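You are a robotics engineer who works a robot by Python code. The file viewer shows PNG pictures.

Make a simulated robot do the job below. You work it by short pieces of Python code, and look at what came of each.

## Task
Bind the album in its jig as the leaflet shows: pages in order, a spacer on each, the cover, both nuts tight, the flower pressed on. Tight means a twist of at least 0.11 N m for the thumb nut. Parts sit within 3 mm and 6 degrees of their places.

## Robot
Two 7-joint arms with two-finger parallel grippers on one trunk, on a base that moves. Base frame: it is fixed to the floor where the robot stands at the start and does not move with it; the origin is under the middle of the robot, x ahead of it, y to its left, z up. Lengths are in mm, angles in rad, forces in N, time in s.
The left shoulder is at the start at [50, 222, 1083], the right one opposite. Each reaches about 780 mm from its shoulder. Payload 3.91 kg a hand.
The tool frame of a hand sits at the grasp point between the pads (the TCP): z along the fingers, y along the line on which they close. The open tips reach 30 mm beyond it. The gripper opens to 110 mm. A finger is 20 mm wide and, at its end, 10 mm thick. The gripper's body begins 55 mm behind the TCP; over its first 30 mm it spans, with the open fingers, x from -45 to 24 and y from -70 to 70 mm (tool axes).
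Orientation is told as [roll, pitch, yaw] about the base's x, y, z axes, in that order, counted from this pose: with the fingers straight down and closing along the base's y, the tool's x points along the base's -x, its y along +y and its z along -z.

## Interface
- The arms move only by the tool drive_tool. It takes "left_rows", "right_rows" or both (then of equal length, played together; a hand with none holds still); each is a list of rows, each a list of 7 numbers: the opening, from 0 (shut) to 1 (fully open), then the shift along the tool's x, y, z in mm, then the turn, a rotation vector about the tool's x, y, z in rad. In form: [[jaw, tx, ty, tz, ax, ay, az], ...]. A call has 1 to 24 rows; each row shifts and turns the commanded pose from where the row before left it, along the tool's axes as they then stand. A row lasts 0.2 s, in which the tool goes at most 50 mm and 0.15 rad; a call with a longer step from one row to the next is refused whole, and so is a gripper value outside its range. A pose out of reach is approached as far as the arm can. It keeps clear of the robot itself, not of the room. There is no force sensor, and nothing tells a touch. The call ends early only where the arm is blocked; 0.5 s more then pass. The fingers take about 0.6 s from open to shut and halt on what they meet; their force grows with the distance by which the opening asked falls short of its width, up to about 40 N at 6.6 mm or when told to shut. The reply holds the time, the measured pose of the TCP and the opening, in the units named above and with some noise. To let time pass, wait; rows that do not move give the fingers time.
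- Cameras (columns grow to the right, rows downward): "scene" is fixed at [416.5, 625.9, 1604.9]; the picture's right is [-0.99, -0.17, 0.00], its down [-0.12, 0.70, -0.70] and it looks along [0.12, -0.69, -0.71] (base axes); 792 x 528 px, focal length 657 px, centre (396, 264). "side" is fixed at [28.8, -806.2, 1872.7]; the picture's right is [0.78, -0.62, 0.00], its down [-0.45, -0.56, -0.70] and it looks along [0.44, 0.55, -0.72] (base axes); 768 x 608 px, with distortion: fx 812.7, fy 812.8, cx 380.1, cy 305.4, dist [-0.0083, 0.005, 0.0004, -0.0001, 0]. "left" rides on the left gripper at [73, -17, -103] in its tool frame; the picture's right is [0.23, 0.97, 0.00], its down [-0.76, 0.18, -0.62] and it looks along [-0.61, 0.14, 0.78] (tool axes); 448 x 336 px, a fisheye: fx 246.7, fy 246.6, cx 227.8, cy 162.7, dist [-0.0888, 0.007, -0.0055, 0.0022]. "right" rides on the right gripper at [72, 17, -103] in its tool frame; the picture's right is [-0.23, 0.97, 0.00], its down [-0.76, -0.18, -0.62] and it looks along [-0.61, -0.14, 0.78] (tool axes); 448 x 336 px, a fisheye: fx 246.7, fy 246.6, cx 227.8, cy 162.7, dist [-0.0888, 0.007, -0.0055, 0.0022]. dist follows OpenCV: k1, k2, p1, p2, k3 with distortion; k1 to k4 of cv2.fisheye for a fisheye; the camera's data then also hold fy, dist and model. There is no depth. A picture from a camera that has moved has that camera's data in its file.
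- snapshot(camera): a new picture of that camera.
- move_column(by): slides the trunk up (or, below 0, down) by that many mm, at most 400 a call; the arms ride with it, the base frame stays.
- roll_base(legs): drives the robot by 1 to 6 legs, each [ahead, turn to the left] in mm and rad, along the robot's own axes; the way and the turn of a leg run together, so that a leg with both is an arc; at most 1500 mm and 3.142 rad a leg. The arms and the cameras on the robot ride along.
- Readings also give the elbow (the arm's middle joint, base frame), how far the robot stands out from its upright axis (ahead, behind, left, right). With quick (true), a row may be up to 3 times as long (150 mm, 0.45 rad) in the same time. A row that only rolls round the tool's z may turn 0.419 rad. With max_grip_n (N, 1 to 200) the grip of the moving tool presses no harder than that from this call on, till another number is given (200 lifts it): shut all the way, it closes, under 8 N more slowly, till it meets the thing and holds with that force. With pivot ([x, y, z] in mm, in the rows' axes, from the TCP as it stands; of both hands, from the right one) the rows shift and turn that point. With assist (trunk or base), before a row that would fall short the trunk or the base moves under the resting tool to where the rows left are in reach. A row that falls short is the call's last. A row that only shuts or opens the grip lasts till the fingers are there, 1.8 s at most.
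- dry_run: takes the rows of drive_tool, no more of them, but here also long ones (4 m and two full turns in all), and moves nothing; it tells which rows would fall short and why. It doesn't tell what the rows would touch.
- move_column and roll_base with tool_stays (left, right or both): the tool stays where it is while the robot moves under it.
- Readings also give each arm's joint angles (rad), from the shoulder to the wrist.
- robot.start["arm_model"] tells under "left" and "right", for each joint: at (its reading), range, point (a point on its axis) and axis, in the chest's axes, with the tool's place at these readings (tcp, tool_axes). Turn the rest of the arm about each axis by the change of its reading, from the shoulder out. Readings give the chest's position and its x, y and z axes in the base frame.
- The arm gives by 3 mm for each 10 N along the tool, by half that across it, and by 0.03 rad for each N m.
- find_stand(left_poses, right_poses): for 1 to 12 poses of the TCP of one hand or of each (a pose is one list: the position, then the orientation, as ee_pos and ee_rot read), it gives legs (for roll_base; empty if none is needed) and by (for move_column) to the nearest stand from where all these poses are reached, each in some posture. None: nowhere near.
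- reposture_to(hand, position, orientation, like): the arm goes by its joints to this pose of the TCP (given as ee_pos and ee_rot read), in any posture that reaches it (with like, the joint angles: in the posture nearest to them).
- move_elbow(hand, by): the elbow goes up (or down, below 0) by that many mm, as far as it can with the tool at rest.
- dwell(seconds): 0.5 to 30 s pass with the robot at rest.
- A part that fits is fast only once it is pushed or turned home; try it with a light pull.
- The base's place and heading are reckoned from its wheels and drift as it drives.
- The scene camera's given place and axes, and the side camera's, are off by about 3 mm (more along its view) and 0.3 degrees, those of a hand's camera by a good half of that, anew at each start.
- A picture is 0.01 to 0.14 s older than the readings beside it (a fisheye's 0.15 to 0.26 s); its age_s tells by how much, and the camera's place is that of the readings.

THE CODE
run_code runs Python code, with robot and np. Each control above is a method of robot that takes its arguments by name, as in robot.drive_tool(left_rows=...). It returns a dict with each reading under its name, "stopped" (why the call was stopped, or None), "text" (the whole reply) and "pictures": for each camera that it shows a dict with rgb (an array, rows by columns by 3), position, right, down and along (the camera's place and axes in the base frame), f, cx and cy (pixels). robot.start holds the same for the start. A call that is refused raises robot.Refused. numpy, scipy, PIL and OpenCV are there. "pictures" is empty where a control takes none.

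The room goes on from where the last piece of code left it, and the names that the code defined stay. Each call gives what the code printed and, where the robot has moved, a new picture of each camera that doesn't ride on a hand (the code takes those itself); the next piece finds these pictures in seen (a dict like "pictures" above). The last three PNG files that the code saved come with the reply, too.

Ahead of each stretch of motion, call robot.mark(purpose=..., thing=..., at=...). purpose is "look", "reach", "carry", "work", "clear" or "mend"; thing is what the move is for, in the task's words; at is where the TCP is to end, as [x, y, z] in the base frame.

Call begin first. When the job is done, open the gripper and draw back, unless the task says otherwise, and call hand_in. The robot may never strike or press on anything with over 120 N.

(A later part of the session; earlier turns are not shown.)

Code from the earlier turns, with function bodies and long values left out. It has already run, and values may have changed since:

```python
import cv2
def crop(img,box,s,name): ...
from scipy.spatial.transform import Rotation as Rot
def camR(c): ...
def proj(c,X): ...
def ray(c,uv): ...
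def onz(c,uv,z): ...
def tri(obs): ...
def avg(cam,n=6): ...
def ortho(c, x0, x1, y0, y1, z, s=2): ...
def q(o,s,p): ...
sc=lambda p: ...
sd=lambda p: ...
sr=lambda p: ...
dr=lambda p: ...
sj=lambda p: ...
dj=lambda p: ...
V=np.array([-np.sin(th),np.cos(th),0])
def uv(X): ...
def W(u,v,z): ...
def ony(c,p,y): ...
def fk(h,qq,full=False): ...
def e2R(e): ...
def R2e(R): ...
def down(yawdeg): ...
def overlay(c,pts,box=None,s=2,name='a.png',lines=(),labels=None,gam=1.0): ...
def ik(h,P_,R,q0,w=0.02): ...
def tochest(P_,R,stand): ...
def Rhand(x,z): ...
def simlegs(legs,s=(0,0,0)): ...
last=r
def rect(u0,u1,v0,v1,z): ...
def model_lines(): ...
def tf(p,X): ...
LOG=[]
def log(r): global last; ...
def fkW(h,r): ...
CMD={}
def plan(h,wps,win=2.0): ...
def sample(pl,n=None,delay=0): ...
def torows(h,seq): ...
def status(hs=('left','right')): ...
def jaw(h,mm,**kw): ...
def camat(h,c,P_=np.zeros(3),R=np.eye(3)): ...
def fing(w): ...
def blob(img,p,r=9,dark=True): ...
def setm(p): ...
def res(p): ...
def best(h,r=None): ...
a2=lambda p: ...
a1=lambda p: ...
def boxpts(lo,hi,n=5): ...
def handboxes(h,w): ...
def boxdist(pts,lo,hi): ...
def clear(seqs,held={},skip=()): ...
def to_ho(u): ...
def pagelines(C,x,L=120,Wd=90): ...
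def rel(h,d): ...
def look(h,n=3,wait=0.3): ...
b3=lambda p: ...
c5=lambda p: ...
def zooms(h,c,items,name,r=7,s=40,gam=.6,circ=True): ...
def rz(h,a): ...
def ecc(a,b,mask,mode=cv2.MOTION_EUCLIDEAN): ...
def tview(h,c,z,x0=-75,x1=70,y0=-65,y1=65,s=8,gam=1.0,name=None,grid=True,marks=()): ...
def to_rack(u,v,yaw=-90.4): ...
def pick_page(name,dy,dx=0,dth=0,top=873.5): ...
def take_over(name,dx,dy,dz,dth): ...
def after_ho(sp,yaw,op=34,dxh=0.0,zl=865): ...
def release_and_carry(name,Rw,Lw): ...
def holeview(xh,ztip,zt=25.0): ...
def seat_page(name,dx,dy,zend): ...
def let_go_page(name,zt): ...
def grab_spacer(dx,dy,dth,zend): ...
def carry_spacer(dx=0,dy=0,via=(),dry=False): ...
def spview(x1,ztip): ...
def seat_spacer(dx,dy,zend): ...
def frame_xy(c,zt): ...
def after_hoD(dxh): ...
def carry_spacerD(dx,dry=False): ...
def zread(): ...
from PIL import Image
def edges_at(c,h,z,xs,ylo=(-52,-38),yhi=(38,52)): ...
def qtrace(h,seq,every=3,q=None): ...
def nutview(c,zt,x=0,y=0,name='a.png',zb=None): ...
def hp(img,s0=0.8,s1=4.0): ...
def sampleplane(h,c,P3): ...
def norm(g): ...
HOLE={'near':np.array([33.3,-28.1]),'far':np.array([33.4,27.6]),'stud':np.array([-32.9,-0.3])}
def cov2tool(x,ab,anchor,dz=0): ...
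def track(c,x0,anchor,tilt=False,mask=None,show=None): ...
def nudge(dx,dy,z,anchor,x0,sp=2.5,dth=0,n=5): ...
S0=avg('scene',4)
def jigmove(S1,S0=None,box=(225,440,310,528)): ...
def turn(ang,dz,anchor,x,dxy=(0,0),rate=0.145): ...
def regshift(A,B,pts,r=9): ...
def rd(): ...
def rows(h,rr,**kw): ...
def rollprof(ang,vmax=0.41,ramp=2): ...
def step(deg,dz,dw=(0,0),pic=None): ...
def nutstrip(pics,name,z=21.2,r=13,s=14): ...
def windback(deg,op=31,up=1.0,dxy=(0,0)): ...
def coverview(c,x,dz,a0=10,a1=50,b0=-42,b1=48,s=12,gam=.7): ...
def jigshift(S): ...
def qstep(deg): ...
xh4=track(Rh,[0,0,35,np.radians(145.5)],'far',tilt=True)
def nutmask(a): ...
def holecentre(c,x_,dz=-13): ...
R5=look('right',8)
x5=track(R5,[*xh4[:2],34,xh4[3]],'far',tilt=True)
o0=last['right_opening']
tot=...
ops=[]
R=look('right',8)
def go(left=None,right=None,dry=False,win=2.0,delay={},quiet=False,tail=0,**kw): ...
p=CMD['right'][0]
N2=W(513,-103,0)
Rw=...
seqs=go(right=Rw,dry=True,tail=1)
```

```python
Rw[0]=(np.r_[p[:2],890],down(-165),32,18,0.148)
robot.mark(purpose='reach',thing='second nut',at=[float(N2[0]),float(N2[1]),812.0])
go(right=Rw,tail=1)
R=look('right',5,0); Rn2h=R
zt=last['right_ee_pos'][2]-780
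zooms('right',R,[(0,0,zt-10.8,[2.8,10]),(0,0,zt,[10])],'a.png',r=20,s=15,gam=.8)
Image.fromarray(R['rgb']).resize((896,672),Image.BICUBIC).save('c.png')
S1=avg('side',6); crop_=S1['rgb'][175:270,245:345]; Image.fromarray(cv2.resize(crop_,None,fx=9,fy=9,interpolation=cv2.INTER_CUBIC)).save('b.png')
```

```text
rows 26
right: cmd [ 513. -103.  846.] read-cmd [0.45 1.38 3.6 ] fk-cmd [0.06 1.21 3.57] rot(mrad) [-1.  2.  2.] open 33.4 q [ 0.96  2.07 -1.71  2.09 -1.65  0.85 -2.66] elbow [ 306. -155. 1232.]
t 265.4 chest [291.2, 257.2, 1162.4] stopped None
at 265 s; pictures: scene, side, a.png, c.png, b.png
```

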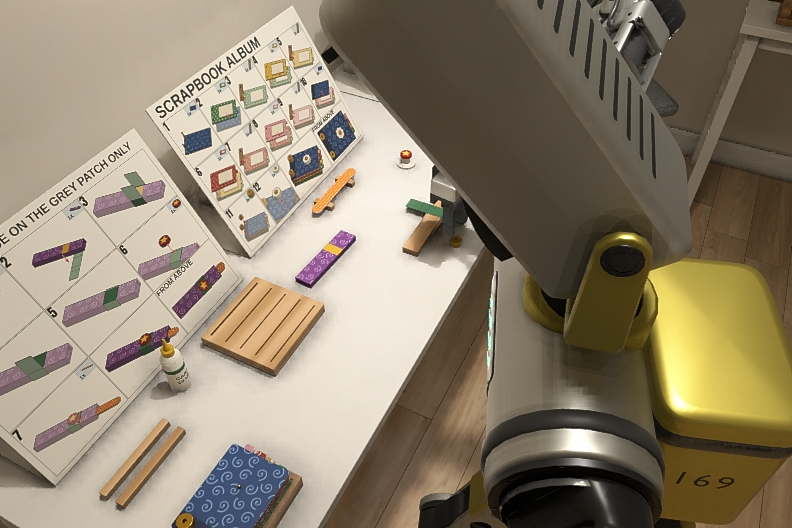

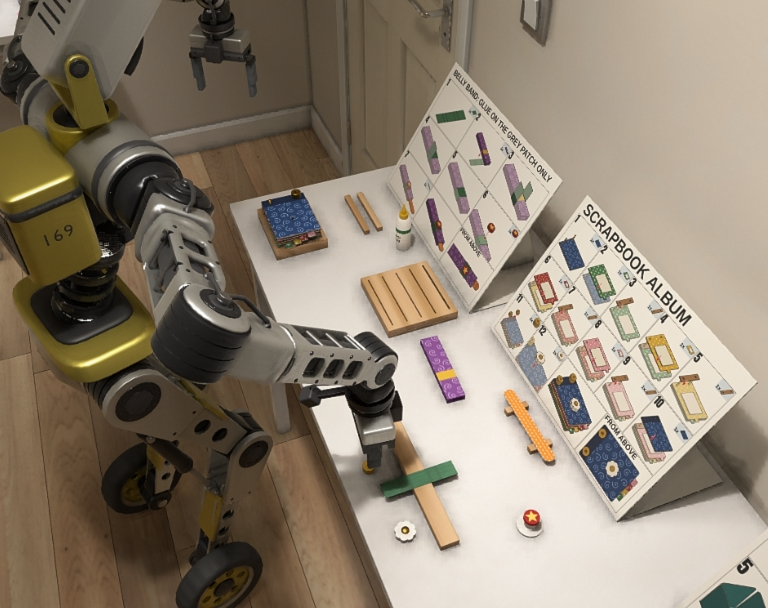

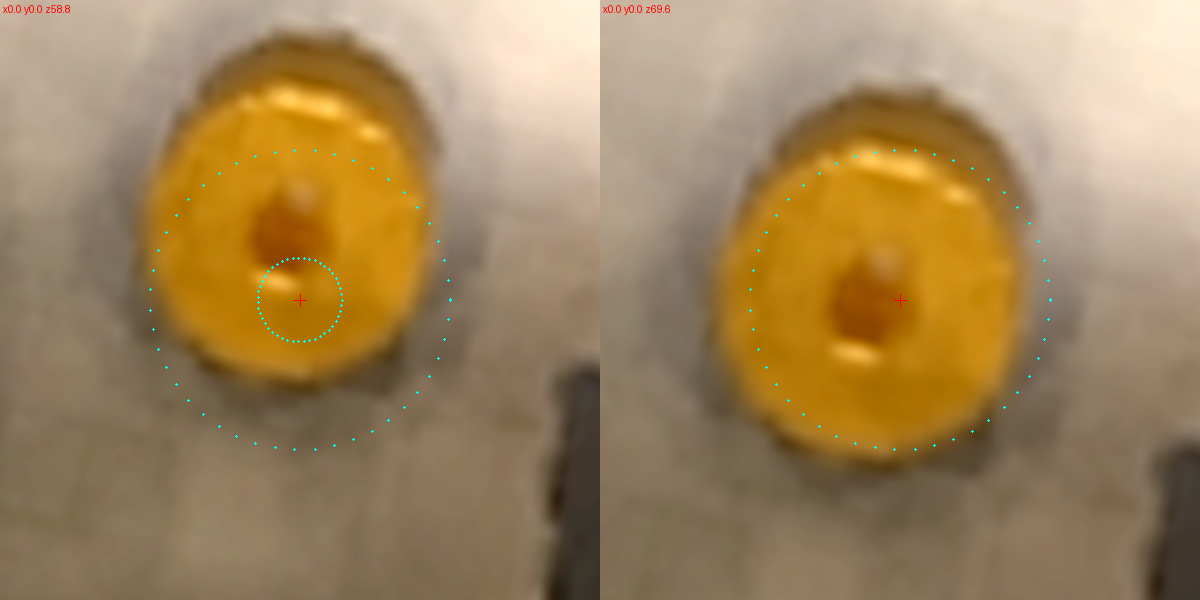

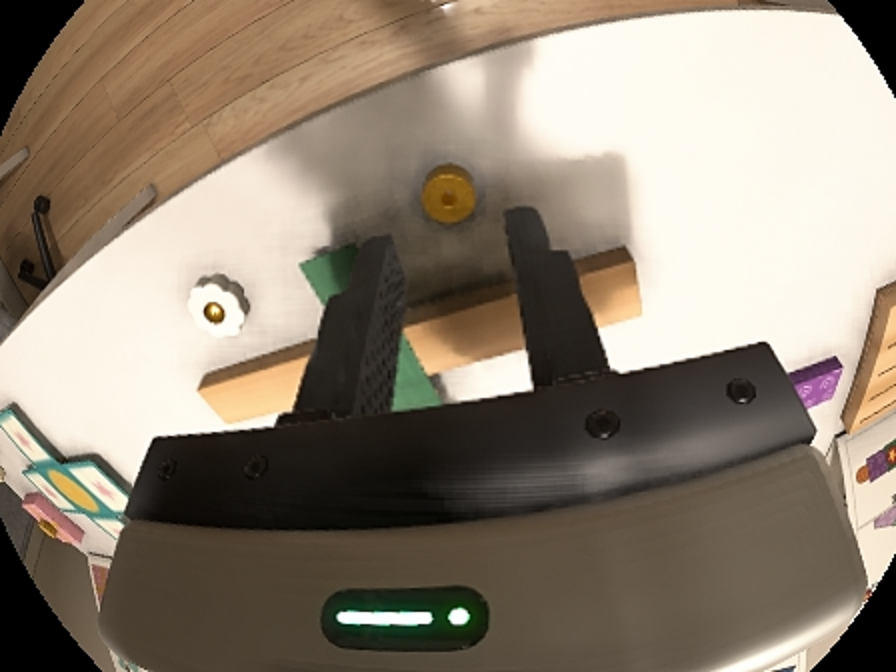

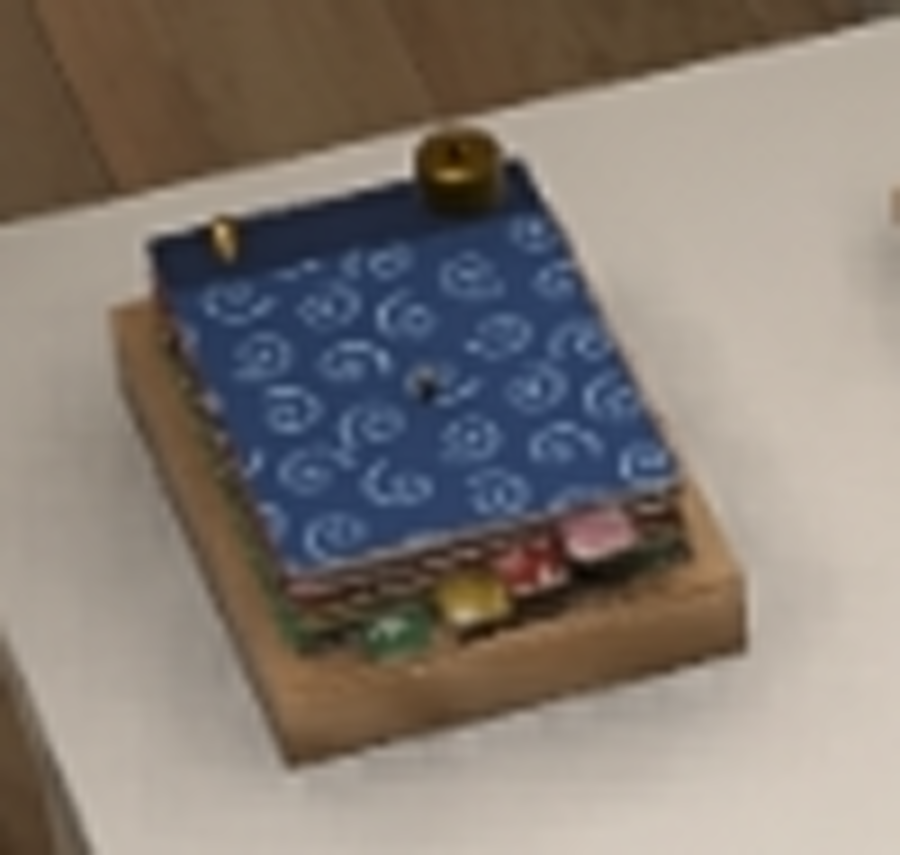

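```python
CMD['right'][0]=CMD['right'][0]+np.array([0,0,3.3])
p=rel('right',(4.4,-0.6,0))
go(right=[(np.r_[p[:2],828],None,32,11),(np.r_[p[:2],812.2],None,30,6)],win=1.5,tail=1)
R=look('right',5,0); nutview(R,21.2)
```

```text
rows 8
right: cmd [ 508.56 -102.98  812.2 ] read-cmd [0.4  1.66 0.3 ] fk-cmd [-0.39  1.5   0.54] rot(mrad) [-1.  2.  5.] open 30.1 q [ 0.93  1.99 -1.8   2.03 -1.73  0.73 -2.61] elbow [ 324. -156. 1218.]
t 267.4 chest [291.1, 257.3, 1162.4] stopped None
at 267 s; pictures: scene, side, a.png
```

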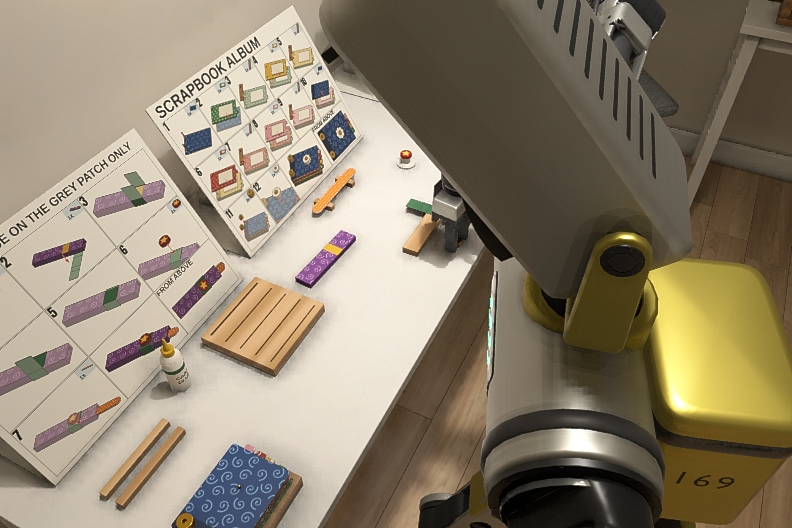

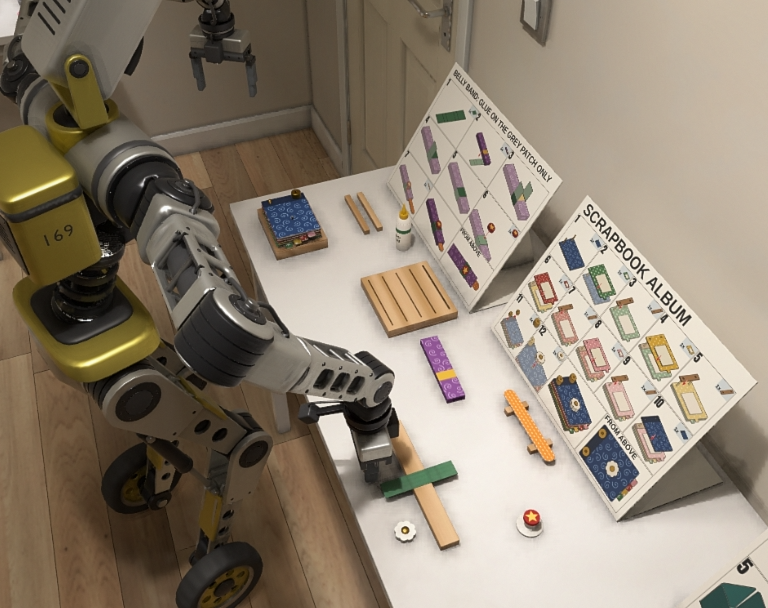

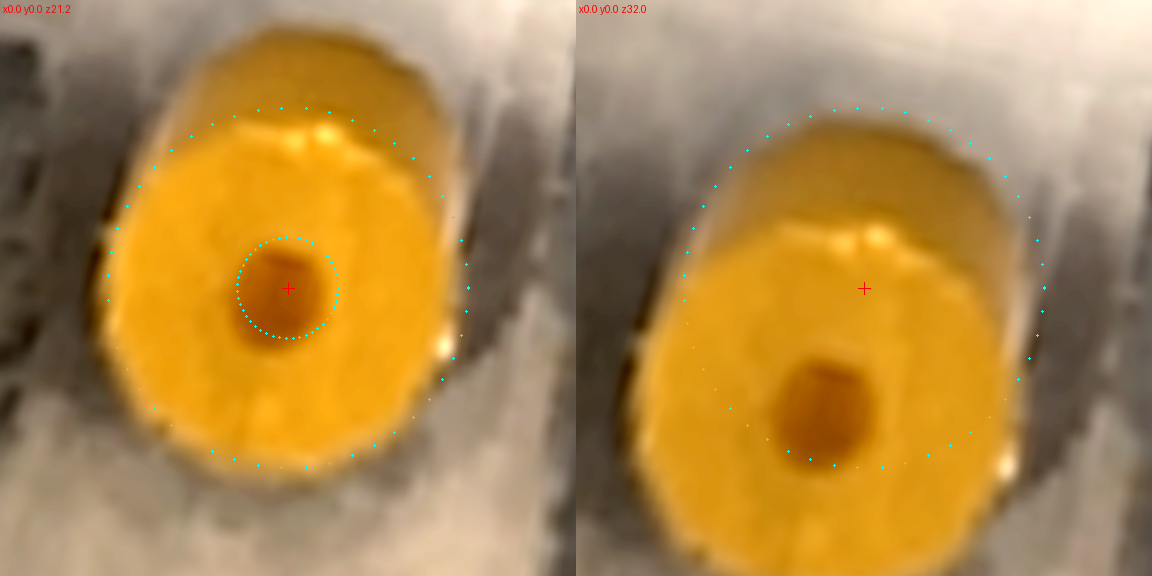

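```python
rows('right',[[25/110,-0.7,-0.4,0,0,0,0],[0,0,0,0,0,0,0]],max_grip_n=25); print(rd())
R=look('right',5,0); nutview(R,21.2); Rn2=R
p=CMD['right'][0]; PN=W(541.2,536.3,0)
Rw=[(np.r_[p[:2],838],None,0,16),(W(535,-40,895),down(-6),0,40),(W(570,120,915),down(15),0,48),(W(568,300,915),down(48),0,48),(PN+[0,0,912]-25*V,down(79),0,46),(PN+[0,0,895],down(81),0,18)]
seqs=go(right=Rw,dry=True,tail=1); qn=qtrace('right',seqs['right'],3); clear(seqs)
clear({'right':[(PN+[0,0,862],down(a),0.3) for a in range(81,-280,-10)]},skip=('posts','jig'))
```

```text
z 811.8 fkz 812.7 cmd 812.2 d [-0.   1.1] lag 5 fklag 4 open 18.0 q [0.934, 1.984, -1.799, 2.028, -1.723, 0.733, -2.609]
rows 21
every row is in reach
0 [ 509. -103.  816.] [ 0.94  2.   -1.79  2.03 -1.71  0.74 -2.62] 0.0 0.0
3 [524. -66. 872.] [ 0.96  2.06 -1.6   2.19 -1.68  0.95 -2.55] 0.0 0.0
6 [556.  55. 907.] [ 1.03  1.78 -1.37  2.37 -1.74  1.26 -2.31] 0.0 0.0
9 [569. 189. 915.] [ 1.13  1.24 -1.33  2.36 -1.8   1.54 -2.2 ] 0.0 0.0
12 [565. 320. 915.] [ 1.21  0.72 -1.4   2.16 -1.83  1.66 -2.31] 0.0 0.0
15 [548. 454. 913.] [ 1.28  0.25 -1.46  1.79 -1.84  1.67 -2.54] 0.0 0.0
18 [541. 532. 898.] [ 1.29 -0.01 -1.5   1.47 -1.86  1.62 -2.76] 0.0 0.0
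20 [541. 536. 895.] [ 1.28 -0.03 -1.5   1.45 -1.86  1.61 -2.78] 0.0 0.0
{('right', 'f-', 'posts'): (29, 19), ('right', 'f-', 'table'): (5, 0), ('right', 'f+', 'posts'): (29, 19), ('right', 'f+', 'table'): (5, 0)}
{}
at 269 s; pictures: scene, side, a.png
```

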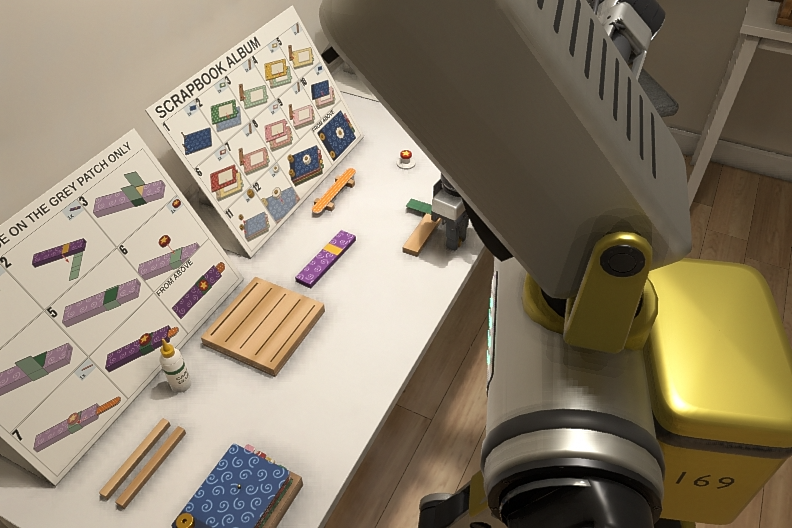

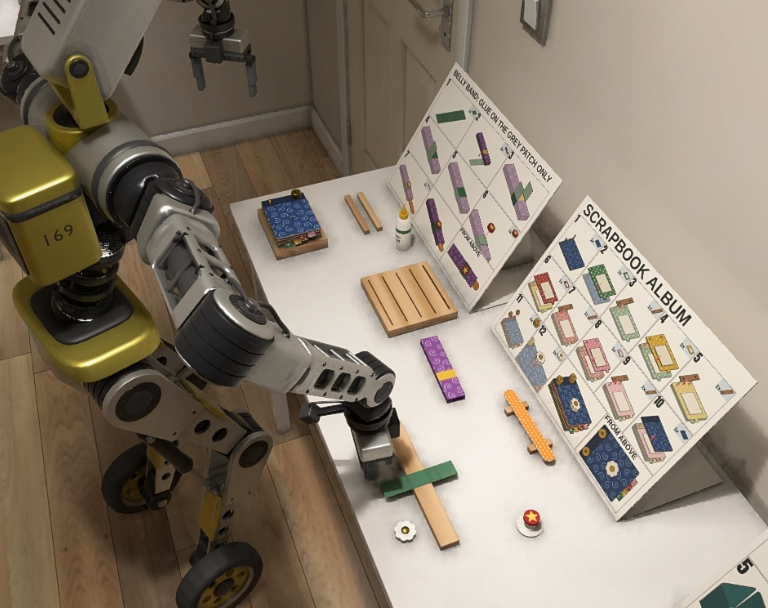

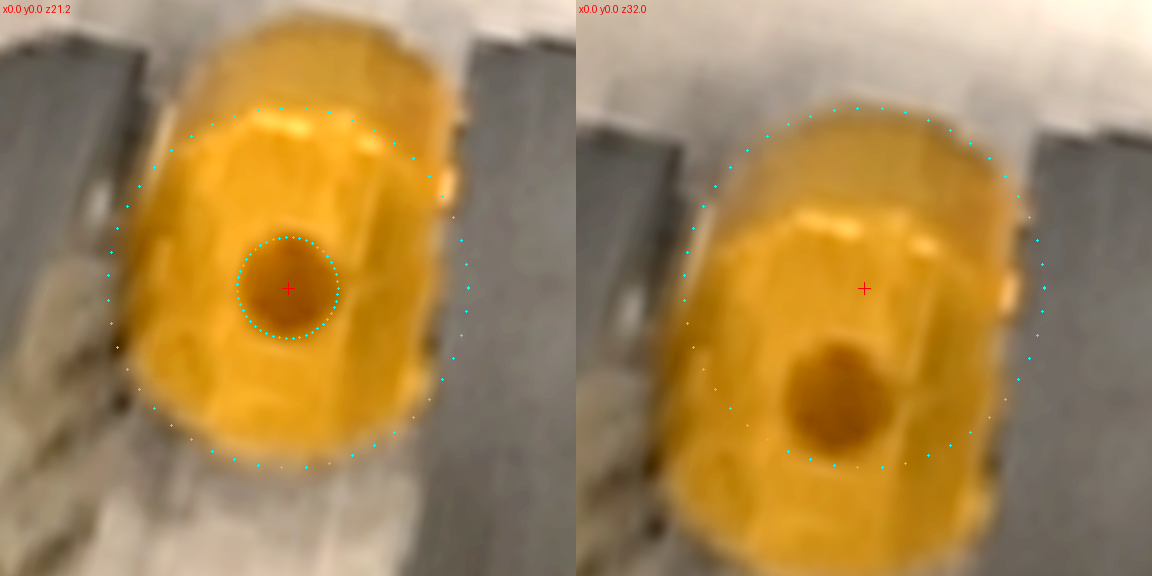

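```python
Rw[-2]=(PN+[0,0,912]-25*V,down(82),0,46); Rw[-1]=(PN+[0,0,894],down(84),0,18)
robot.mark(purpose='carry',thing='second nut',at=[float(PN[0]),float(PN[1]),863.0])
go(right=Rw,tail=2)
R=look('right',6,0); Rh2=R
x=track(R,[0,0,66,np.radians(175.3)],'near',tilt=True,show='b.png')
pn=cov2tool(x,HOLE['near'],'near')
zooms('right',R,[(*pn,3.1),(*(pn-[0,0,7]),2.5),(0,0,21.2,[2.8]),(*(cov2tool(x,(33.85,26.84),'near',-11)),2.8)],'a.png',r=8,s=28)
tview('right',R,x[2],-60,70,-75,75,7,.6,'c.png');
```

```text
rows 22
right: cmd [541.2 536.3 894. ] read-cmd [0.6  1.61 0.4 ] fk-cmd [-0.3   2.66  0.85] rot(mrad) [-1.  3. -2.] open 17.9 q [ 1.28 -0.04 -1.5   1.44 -1.87  1.61 -2.83] elbow [ 579.  253. 1080.]
t 273.2 chest [292.0, 257.3, 1164.1] stopped None
track near [ 0.94 -1.32 67.94] deg 175.27 tilt [4.8 7.4] ncc 0.922 area 5634
at 273 s; pictures: scene, side, b.png, a.png, c.png
```

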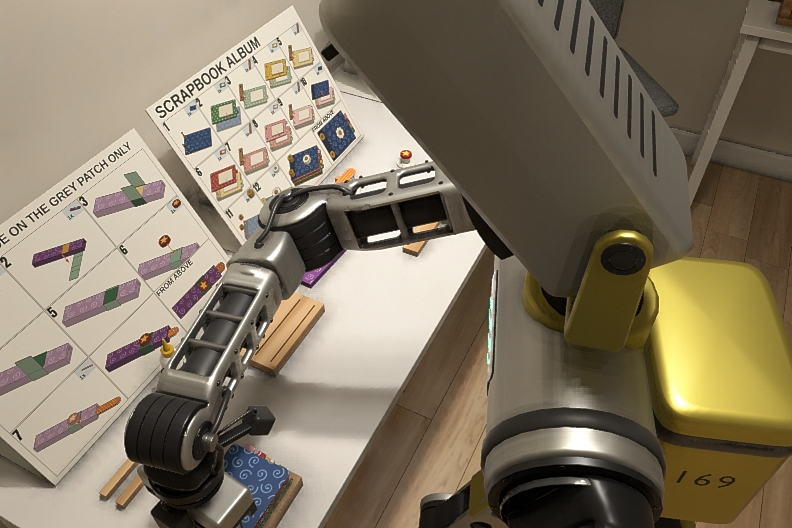

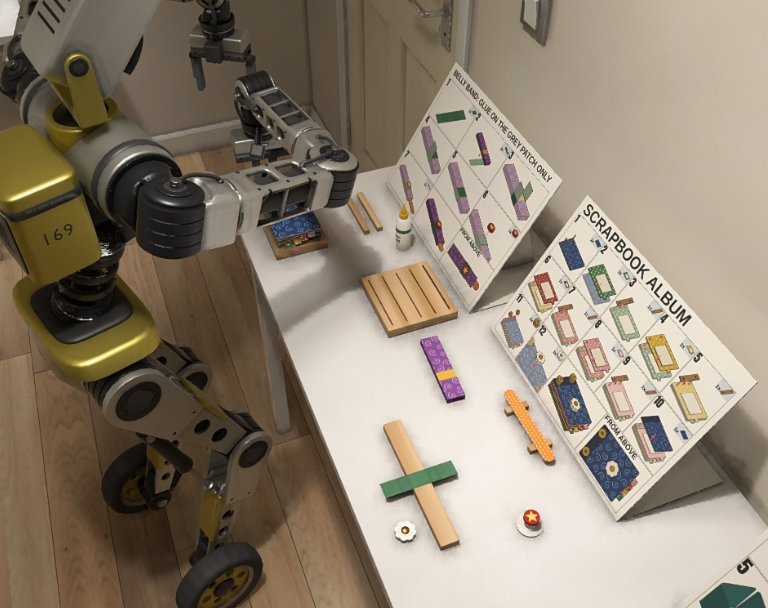

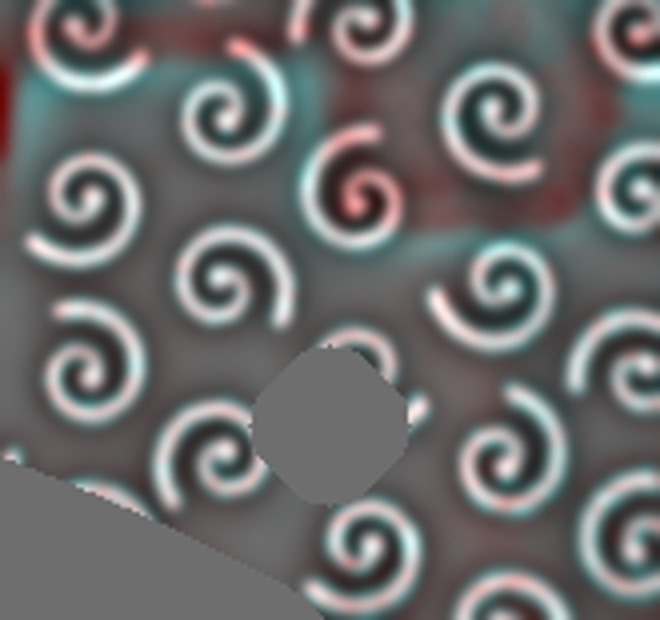

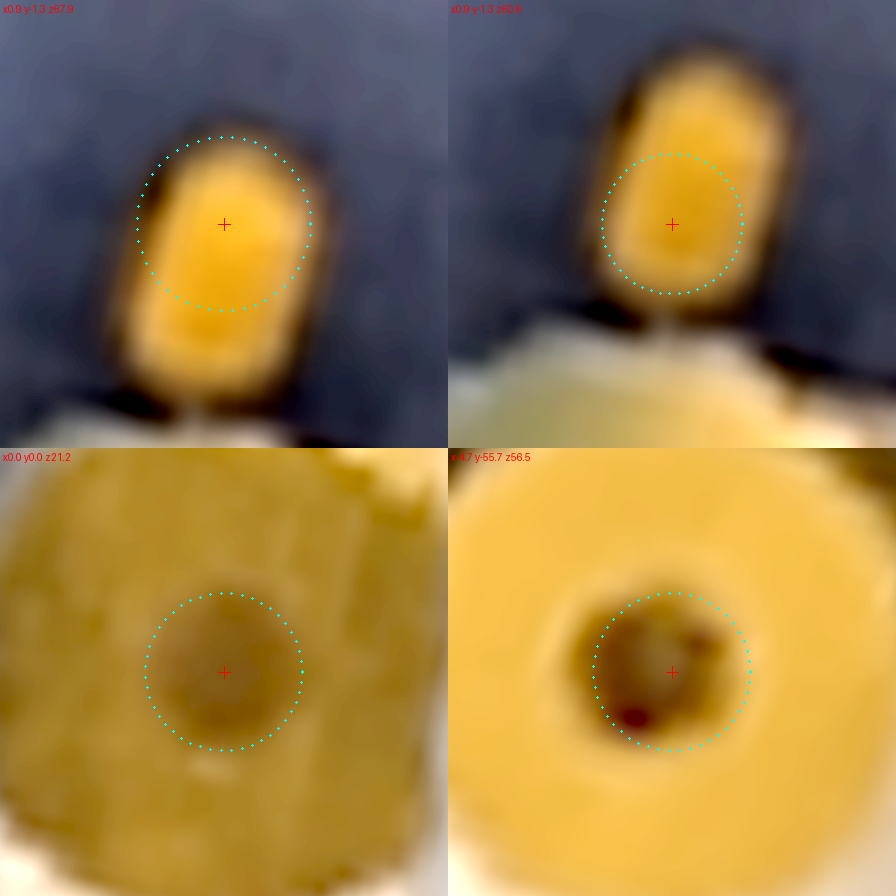

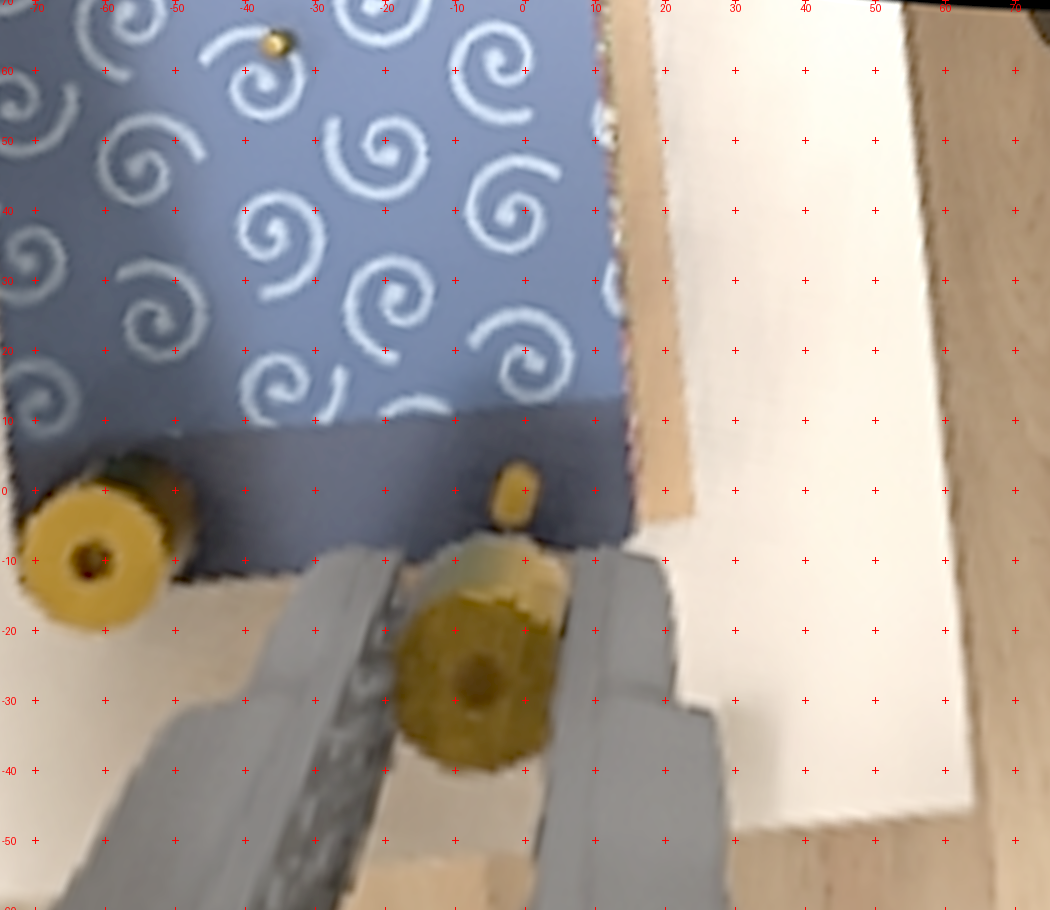

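```python
p=rel('right',(0.45,-0.95,0))
go(right=[(np.r_[p[:2],877],None,0,10),(np.r_[p[:2],868.0],None,0,5)],win=1.0,tail=1)
R=look('right',6,0)
x=track(R,[0.5,-0.3,41.9,x[3]],'near',tilt=True)
zooms('right',R,[(0,0,21.2,[2.8,10]),(*(cov2tool(x,(33.85,26.84),'near',-11)),[2.8,10])],'a.png',r=14,s=18)
```

```text
rows 6
right: cmd [542.1  535.75 868.  ] read-cmd [-0.59  0.4   2.  ] fk-cmd [0.38 1.52 1.79] rot(mrad) [-1.  3. -2.] open 17.9 q [ 1.24 -0.03 -1.54  1.42 -1.9   1.56 -2.85] elbow [ 579.  249. 1069.]
t 274.7 chest [292.0, 257.3, 1164.1] stopped None
track near [-0.31  0.05 42.63] deg 175.17 tilt [3.7 5.3] ncc 0.916 area 5591
at 275 s; pictures: scene, side, a.png
```

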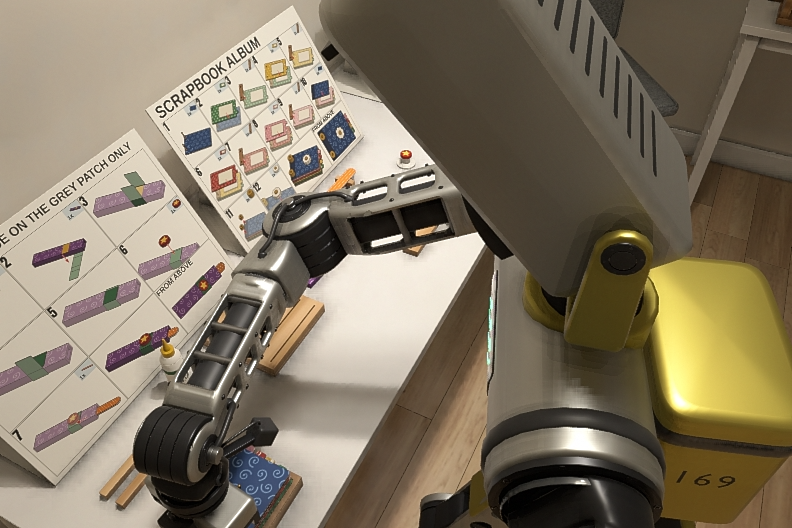

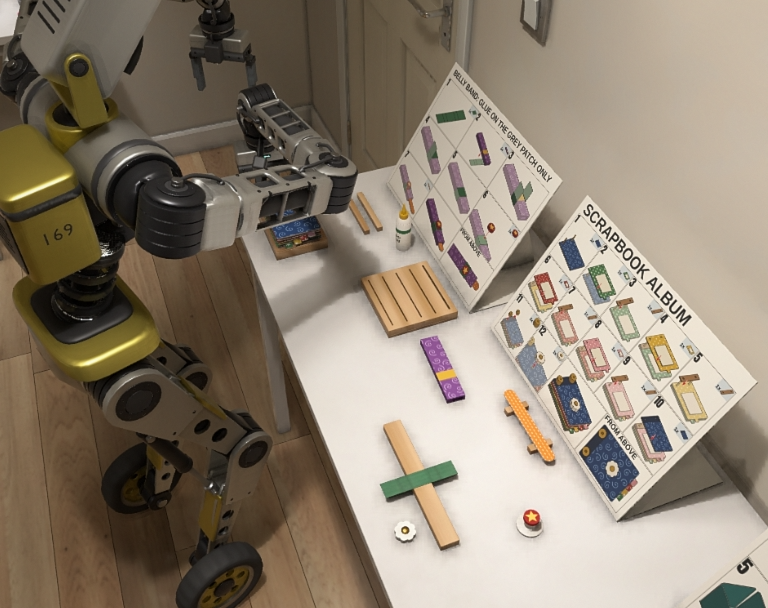

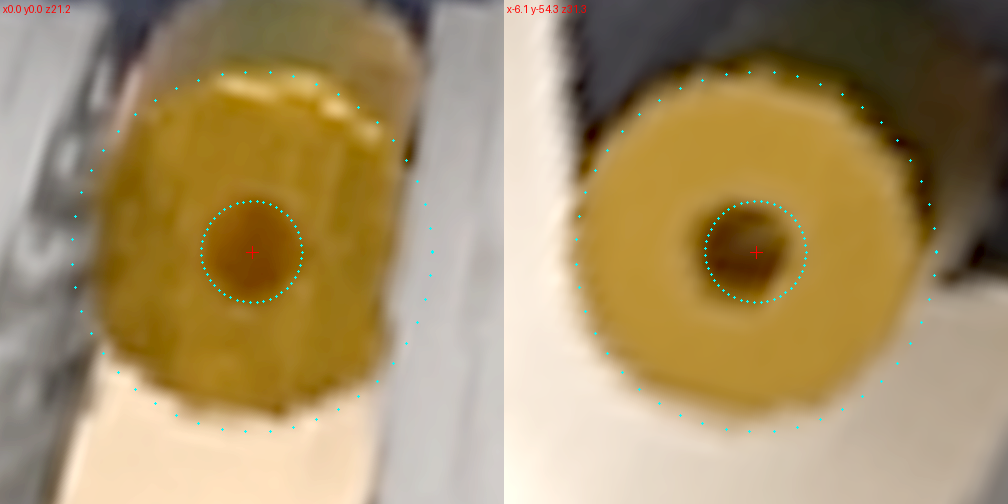

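```python
p=rel('right',(-0.65,0.3,0))
go(right=[(np.r_[p[:2],866.3],None,None,1.7),(np.r_[p[:2],859.3],None,None,2.4)],win=1.0,tail=1)
R=look('right',6,0); x=track(R,[0.5,-0.3,35,x[3]],'near',tilt=True)
zooms('right',R,[(0,0,21.2,[2.8,10]),(0,0,32,[10])],'a.png',r=16,s=18)
R6=R; x6=x
```

```text
rows 7
right: cmd [541.87 536.43 859.3 ] read-cmd [-0.09  0.53  3.7 ] fk-cmd [0.55 1.34 3.39] rot(mrad) [-1.  1. -2.] open 17.9 q [ 1.23 -0.04 -1.55  1.41 -1.91  1.55 -2.85] elbow [ 575.  250. 1068.]
t 276.2 chest [291.9, 257.2, 1164.2] stopped None
track near [ 0.45 -0.15 35.8 ] deg 175.25 tilt [3.1 3. ] ncc 0.919 area 5477
at 276 s; pictures: scene, side, a.png
```

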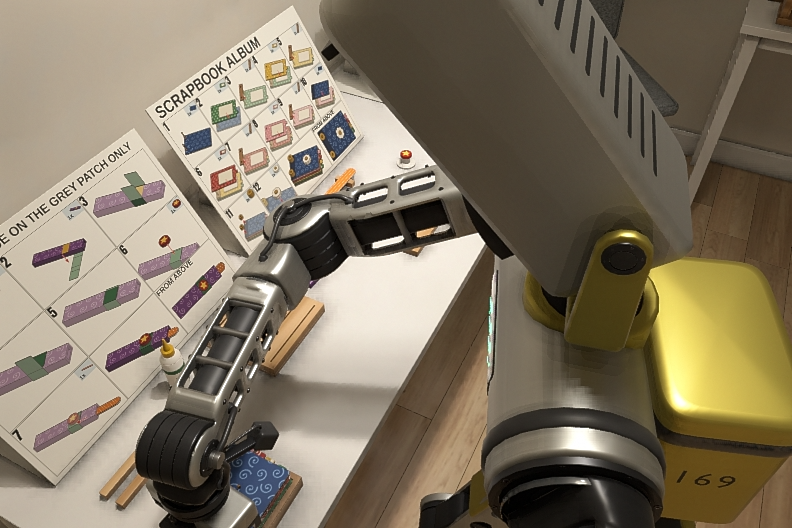

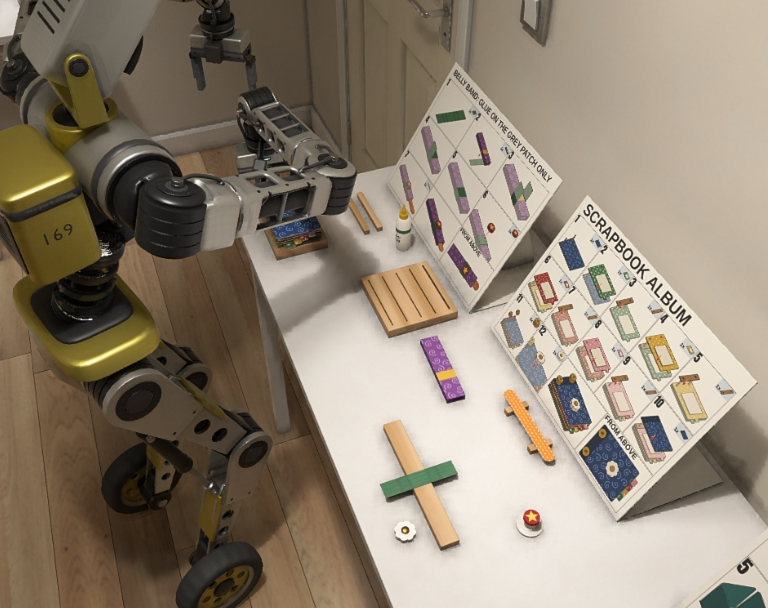

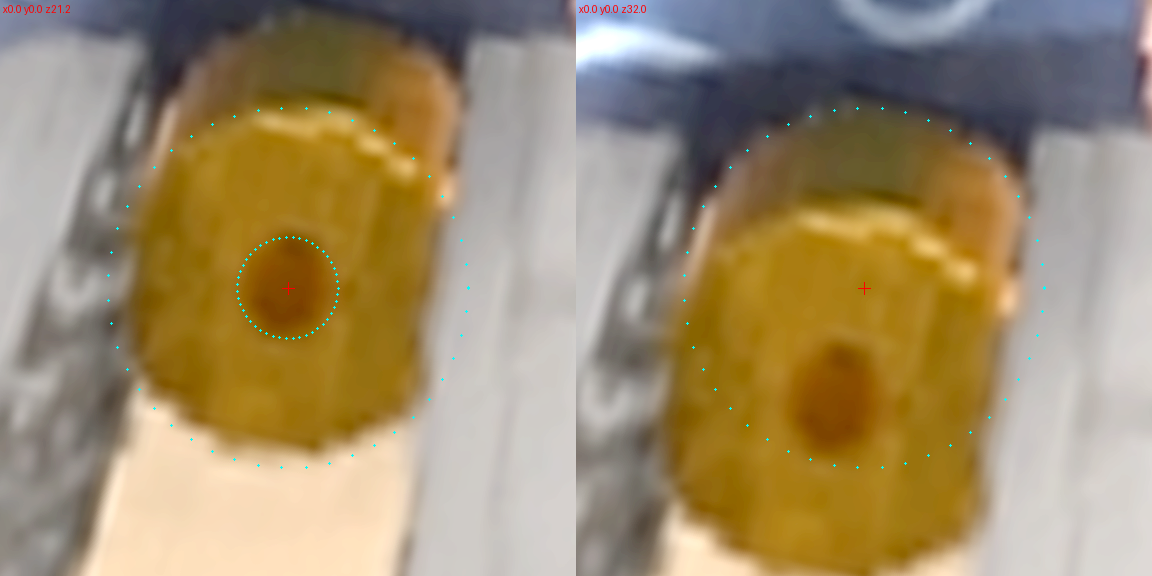

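```python
robot.mark(purpose='work',thing='second nut',at=[float(v) for v in np.r_[CMD['right'][0][:2],859.0]])
def stroke(deg,vmax=0.36,tail=1):
    rows('right',[[0,0,0,0,0,0,a] for a in rollprof(np.radians(deg),vmax)]+[[0,0,0,0,0,0,0]]*tail)
    S=avg('scene',2); print(deg,rd(),'album',regshift(S0,S,[(268,474)])[0],'jig',jigshift(S))
stroke(336,0.32)
R=look('right',6,0); x=track(R,[0.5,-0.3,35,x6[3]-np.radians(335)],'near',tilt=True)
nutstrip([R6,R],'a.png',s=22); R6e=R; x6e=x
```

```text
336 z 861.6 fkz 861.3 cmd 859.3 d [-0.3  1.4] lag -3 fklag -3 open 17.9 q [0.932, -0.093, -1.194, 1.412, -2.293, 1.815, 2.859] album [-1.1  -0.03] jig [-0.01 -0.02]
track near [ 0.61  0.01 34.77] deg -157.25 tilt [-0.4 -3.5] ncc 0.914 area 4344
at 281 s; pictures: scene, side, a.png
```

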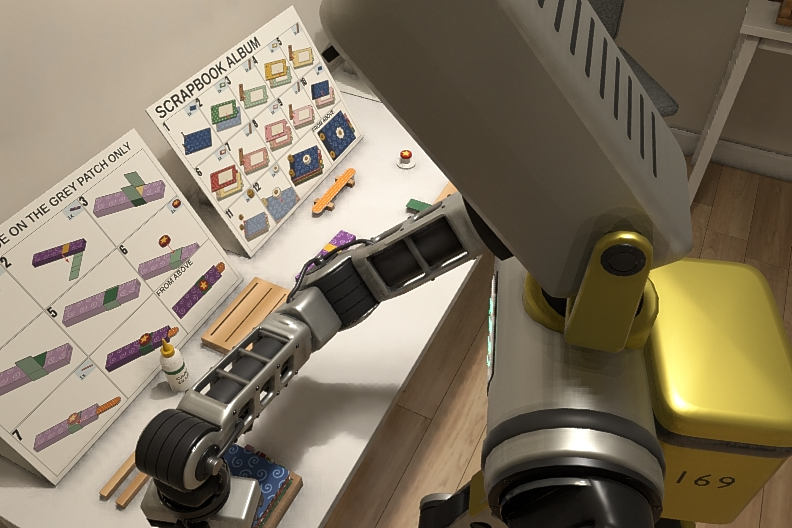

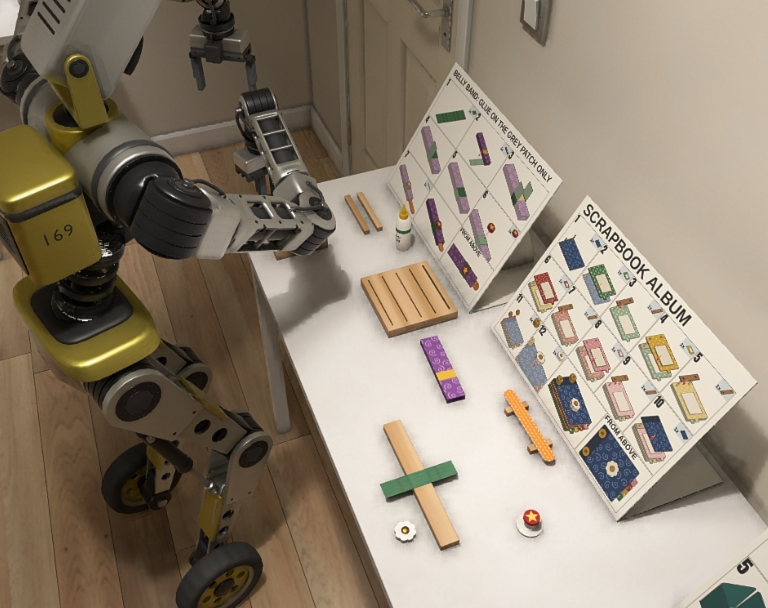

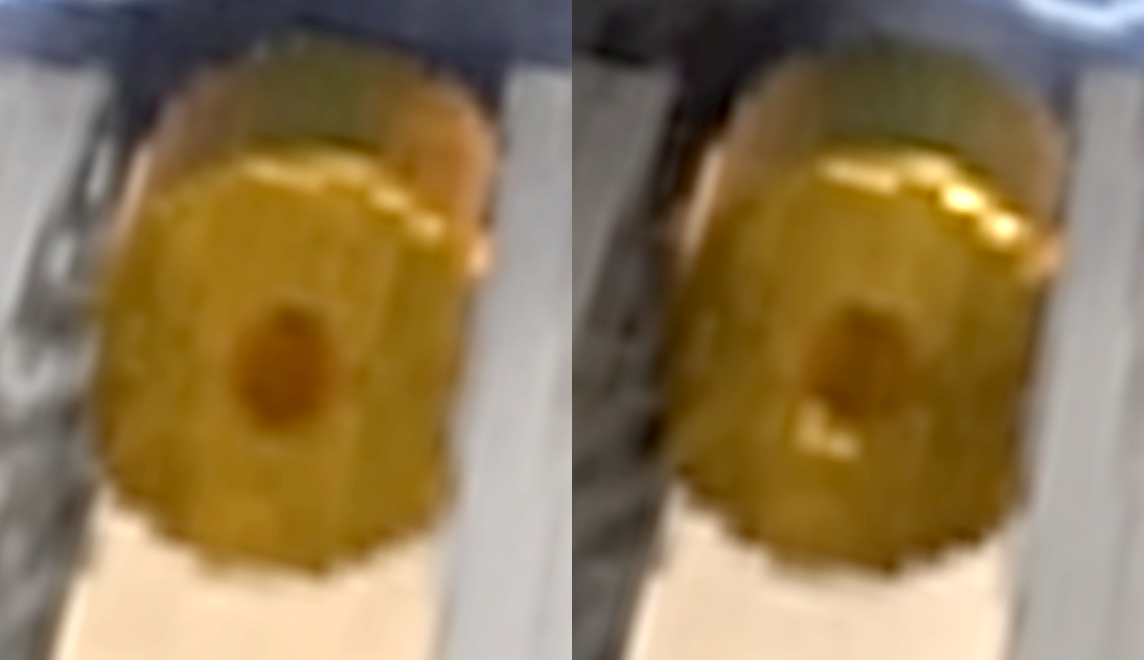

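```python
FREE2=[]
def regrip(back,th):
    windback(back,op=30,up=0.0)
    Rf_=look('right',5,0); xf_=track(Rf_,[0.5,-0.2,34.5,np.radians(th)],'near',tilt=True); FREE2.append((Rf_,xf_))
    dx,dy,dz=xf_[0]-0.5,xf_[1]+0.15,xf_[2]-34.0
    assert abs(dx)<3 and abs(dy)<3 and abs(dz)<3.5
    rows('right',[[24/110,dx*.8,dy*.8,dz*.8,0,0,0],[0,0,0,0,0,0,0]],max_grip_n=25); print(rd())
    assert 17.3<last['right_opening']<19.6
    R_=look('right',5,0); return R_,track(R_,[0.5,-0.2,34,xf_[3]],'near',tilt=True)
pics=[]
for k in range(2):
    Ra,xa=regrip(336,175.3); o0=last['right_opening']
    stroke(336,0.36)
    R=look('right',5,0); x=track(R,[0.5,-0.1,xa[2]-.7,xa[3]-np.radians(333)],'near',tilt=True); pics+=[Ra,R]
    if abs(last['right_opening']-o0)>0.25: break
nutstrip(pics,'a.png',s=16)
```

```text
21 z 861.0 fkz 860.2 cmd 859.3 d [-1.3  3.1] lag 3 fklag 2 open 29.9 q [1.393, -0.049, -1.742, 1.403, -1.717, 1.381, -2.813]
track near [ 0.58 -1.59 34.14] deg 175.37 tilt [2.1 8. ] ncc 0.915 area 5478
z 861.4 fkz 860.1 cmd 859.2 d [-0.8  2.1] lag 3 fklag 0 open 19.1 q [1.393, -0.047, -1.742, 1.401, -1.717, 1.381, -2.815]
track near [ 0.77 -0.2  34.14] deg 175.38 tilt [2.8 7.1] ncc 0.915 area 5447
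336 z 861.3 fkz 860.6 cmd 859.2 d [-0.3  2.2] lag 2 fklag 3 open 19.0 q [0.946, -0.089, -1.213, 1.395, -2.267, 1.798, 2.855] album [-1.44 -0.43] jig [-0.01 -0.02]
track near [ 0.89  0.04 33.15] deg -157.14 tilt [ 0.4 -2.9] ncc 0.912 area 4310
21 z 861.4 fkz 861.4 cmd 859.2 d [0.6 1.1] lag 9 fklag 8 open 30.0 q [1.389, -0.045, -1.735, 1.4, -1.723, 1.386, -2.826]
track near [ 0.82  0.31 34.8 ] deg 175.42 tilt [0.3 7.4] ncc 0.915 area 5449
z 860.7 fkz 861.2 cmd 858.6 d [0.3 0.9] lag 9 fklag 6 open 17.5 q [1.388, -0.044, -1.735, 1.405, -1.724, 1.386, -2.82]
track near [ 0.29 -0.21 33.67] deg 175.7 tilt [0.9 8.2] ncc 0.916 area 5427
336 z 860.3 fkz 859.9 cmd 858.6 d [0.5 0.9] lag -0 fklag 0 open 17.5 q [0.956, -0.086, -1.227, 1.398, -2.255, 1.792, 2.868] album [-1.15 -0.22] jig [-0.01 -0.02]
track near [ 0.39  0.   32.67] deg -156.84 tilt [2.3 1.9] ncc 0.912 area 4308
at 300 s; pictures: scene, side, a.png
```

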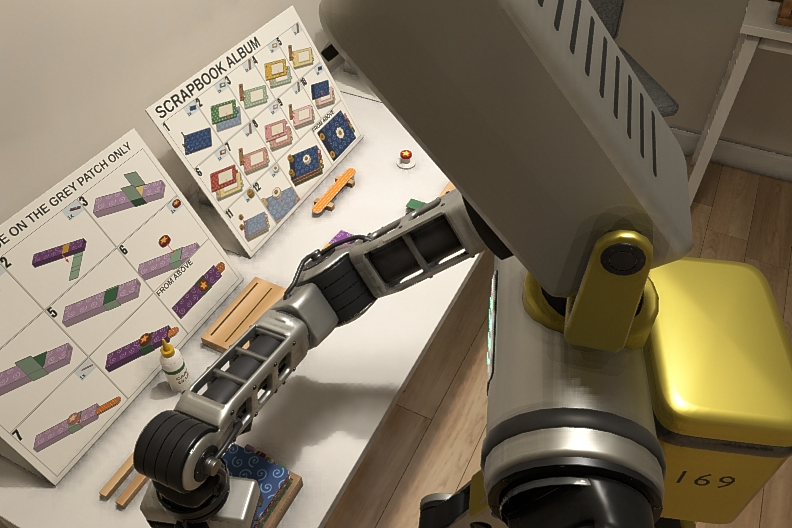

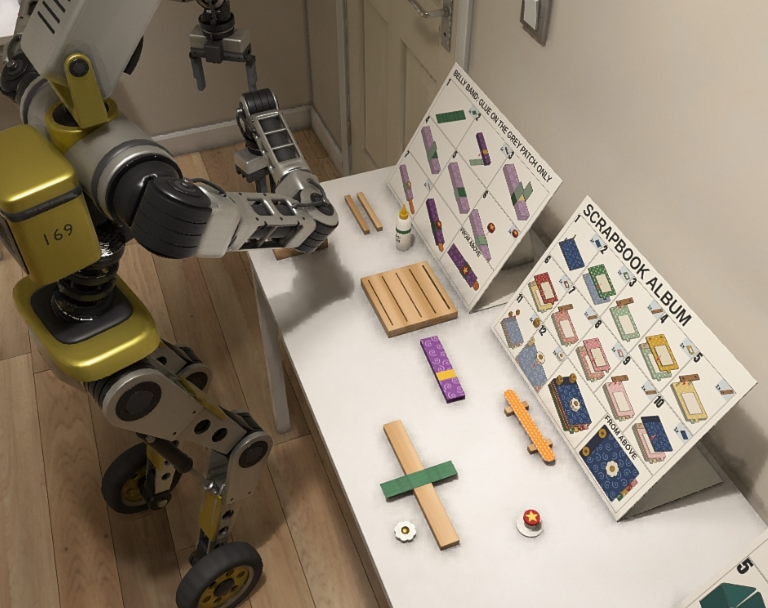

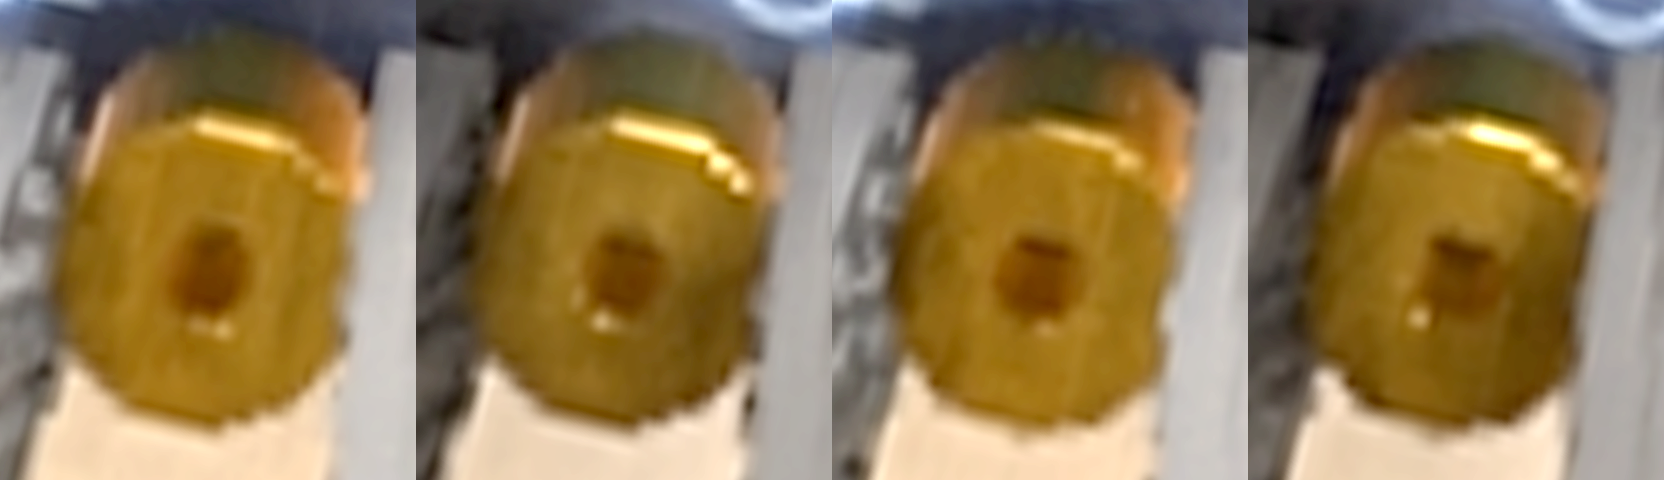

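```python
Ra,xa=regrip(336,175.3); o0=last['right_opening']
stroke(336,0.36)
R=look('right',5,0); x=track(R,[0.5,-0.1,xa[2]-.7,xa[3]-np.radians(333)],'near',tilt=True); pics=[Ra,R]
if abs(last['right_opening']-o0)<=0.25:
    Ra,xa=regrip(300,139.3); o0=last['right_opening']; pics.append(Ra)
nutstrip(pics,'a.png',s=16)
```

```text
21 z 859.7 fkz 860.3 cmd 858.6 d [1.6 0.5] lag 6 fklag 6 open 29.9 q [1.386, -0.045, -1.737, 1.401, -1.726, 1.384, -2.822]
track near [ 0.8   0.45 33.46] deg 175.32 tilt [0.1 6.5] ncc 0.915 area 5421
z 859.6 fkz 860.5 cmd 859.0 d [-0.5  2.1] lag 6 fklag 4 open 18.8 q [1.386, -0.044, -1.737, 1.405, -1.728, 1.384, -2.817]
track near [ 0.29 -0.18 33.37] deg 175.63 tilt [-0.3  6.3] ncc 0.917 area 5417
336 z 859.7 fkz 860.3 cmd 859.0 d [-0.2  2. ] lag 2 fklag 2 open 18.8 q [0.962, -0.08, -1.237, 1.401, -2.248, 1.784, 2.871] album [-0.68 -0.2 ] jig [-0.  0.]
track near [ 0.36 -0.01 32.39] deg -159.69 tilt [ 4.9 -0.1] ncc 0.915 area 4378
19 z 860.7 fkz 860.2 cmd 859.0 d [1.3 0.8] lag 6 fklag 7 open 30.0 q [1.377, -0.045, -1.726, 1.4, -1.735, 1.396, -2.196]
track near [ 0.39 -0.22 33.61] deg 139.85 tilt [4.6 4.2] ncc 0.943 area 4797
z 860.9 fkz 860.9 cmd 859.3 d [1.1 0.8] lag 6 fklag 6 open 17.9 q [1.377, -0.045, -1.724, 1.4, -1.735, 1.398, -2.196]
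track near [ 0.58 -0.21 33.67] deg 139.85 tilt [4.7 1.9] ncc 0.943 area 4812
at 315 s; pictures: scene, side, a.png
```

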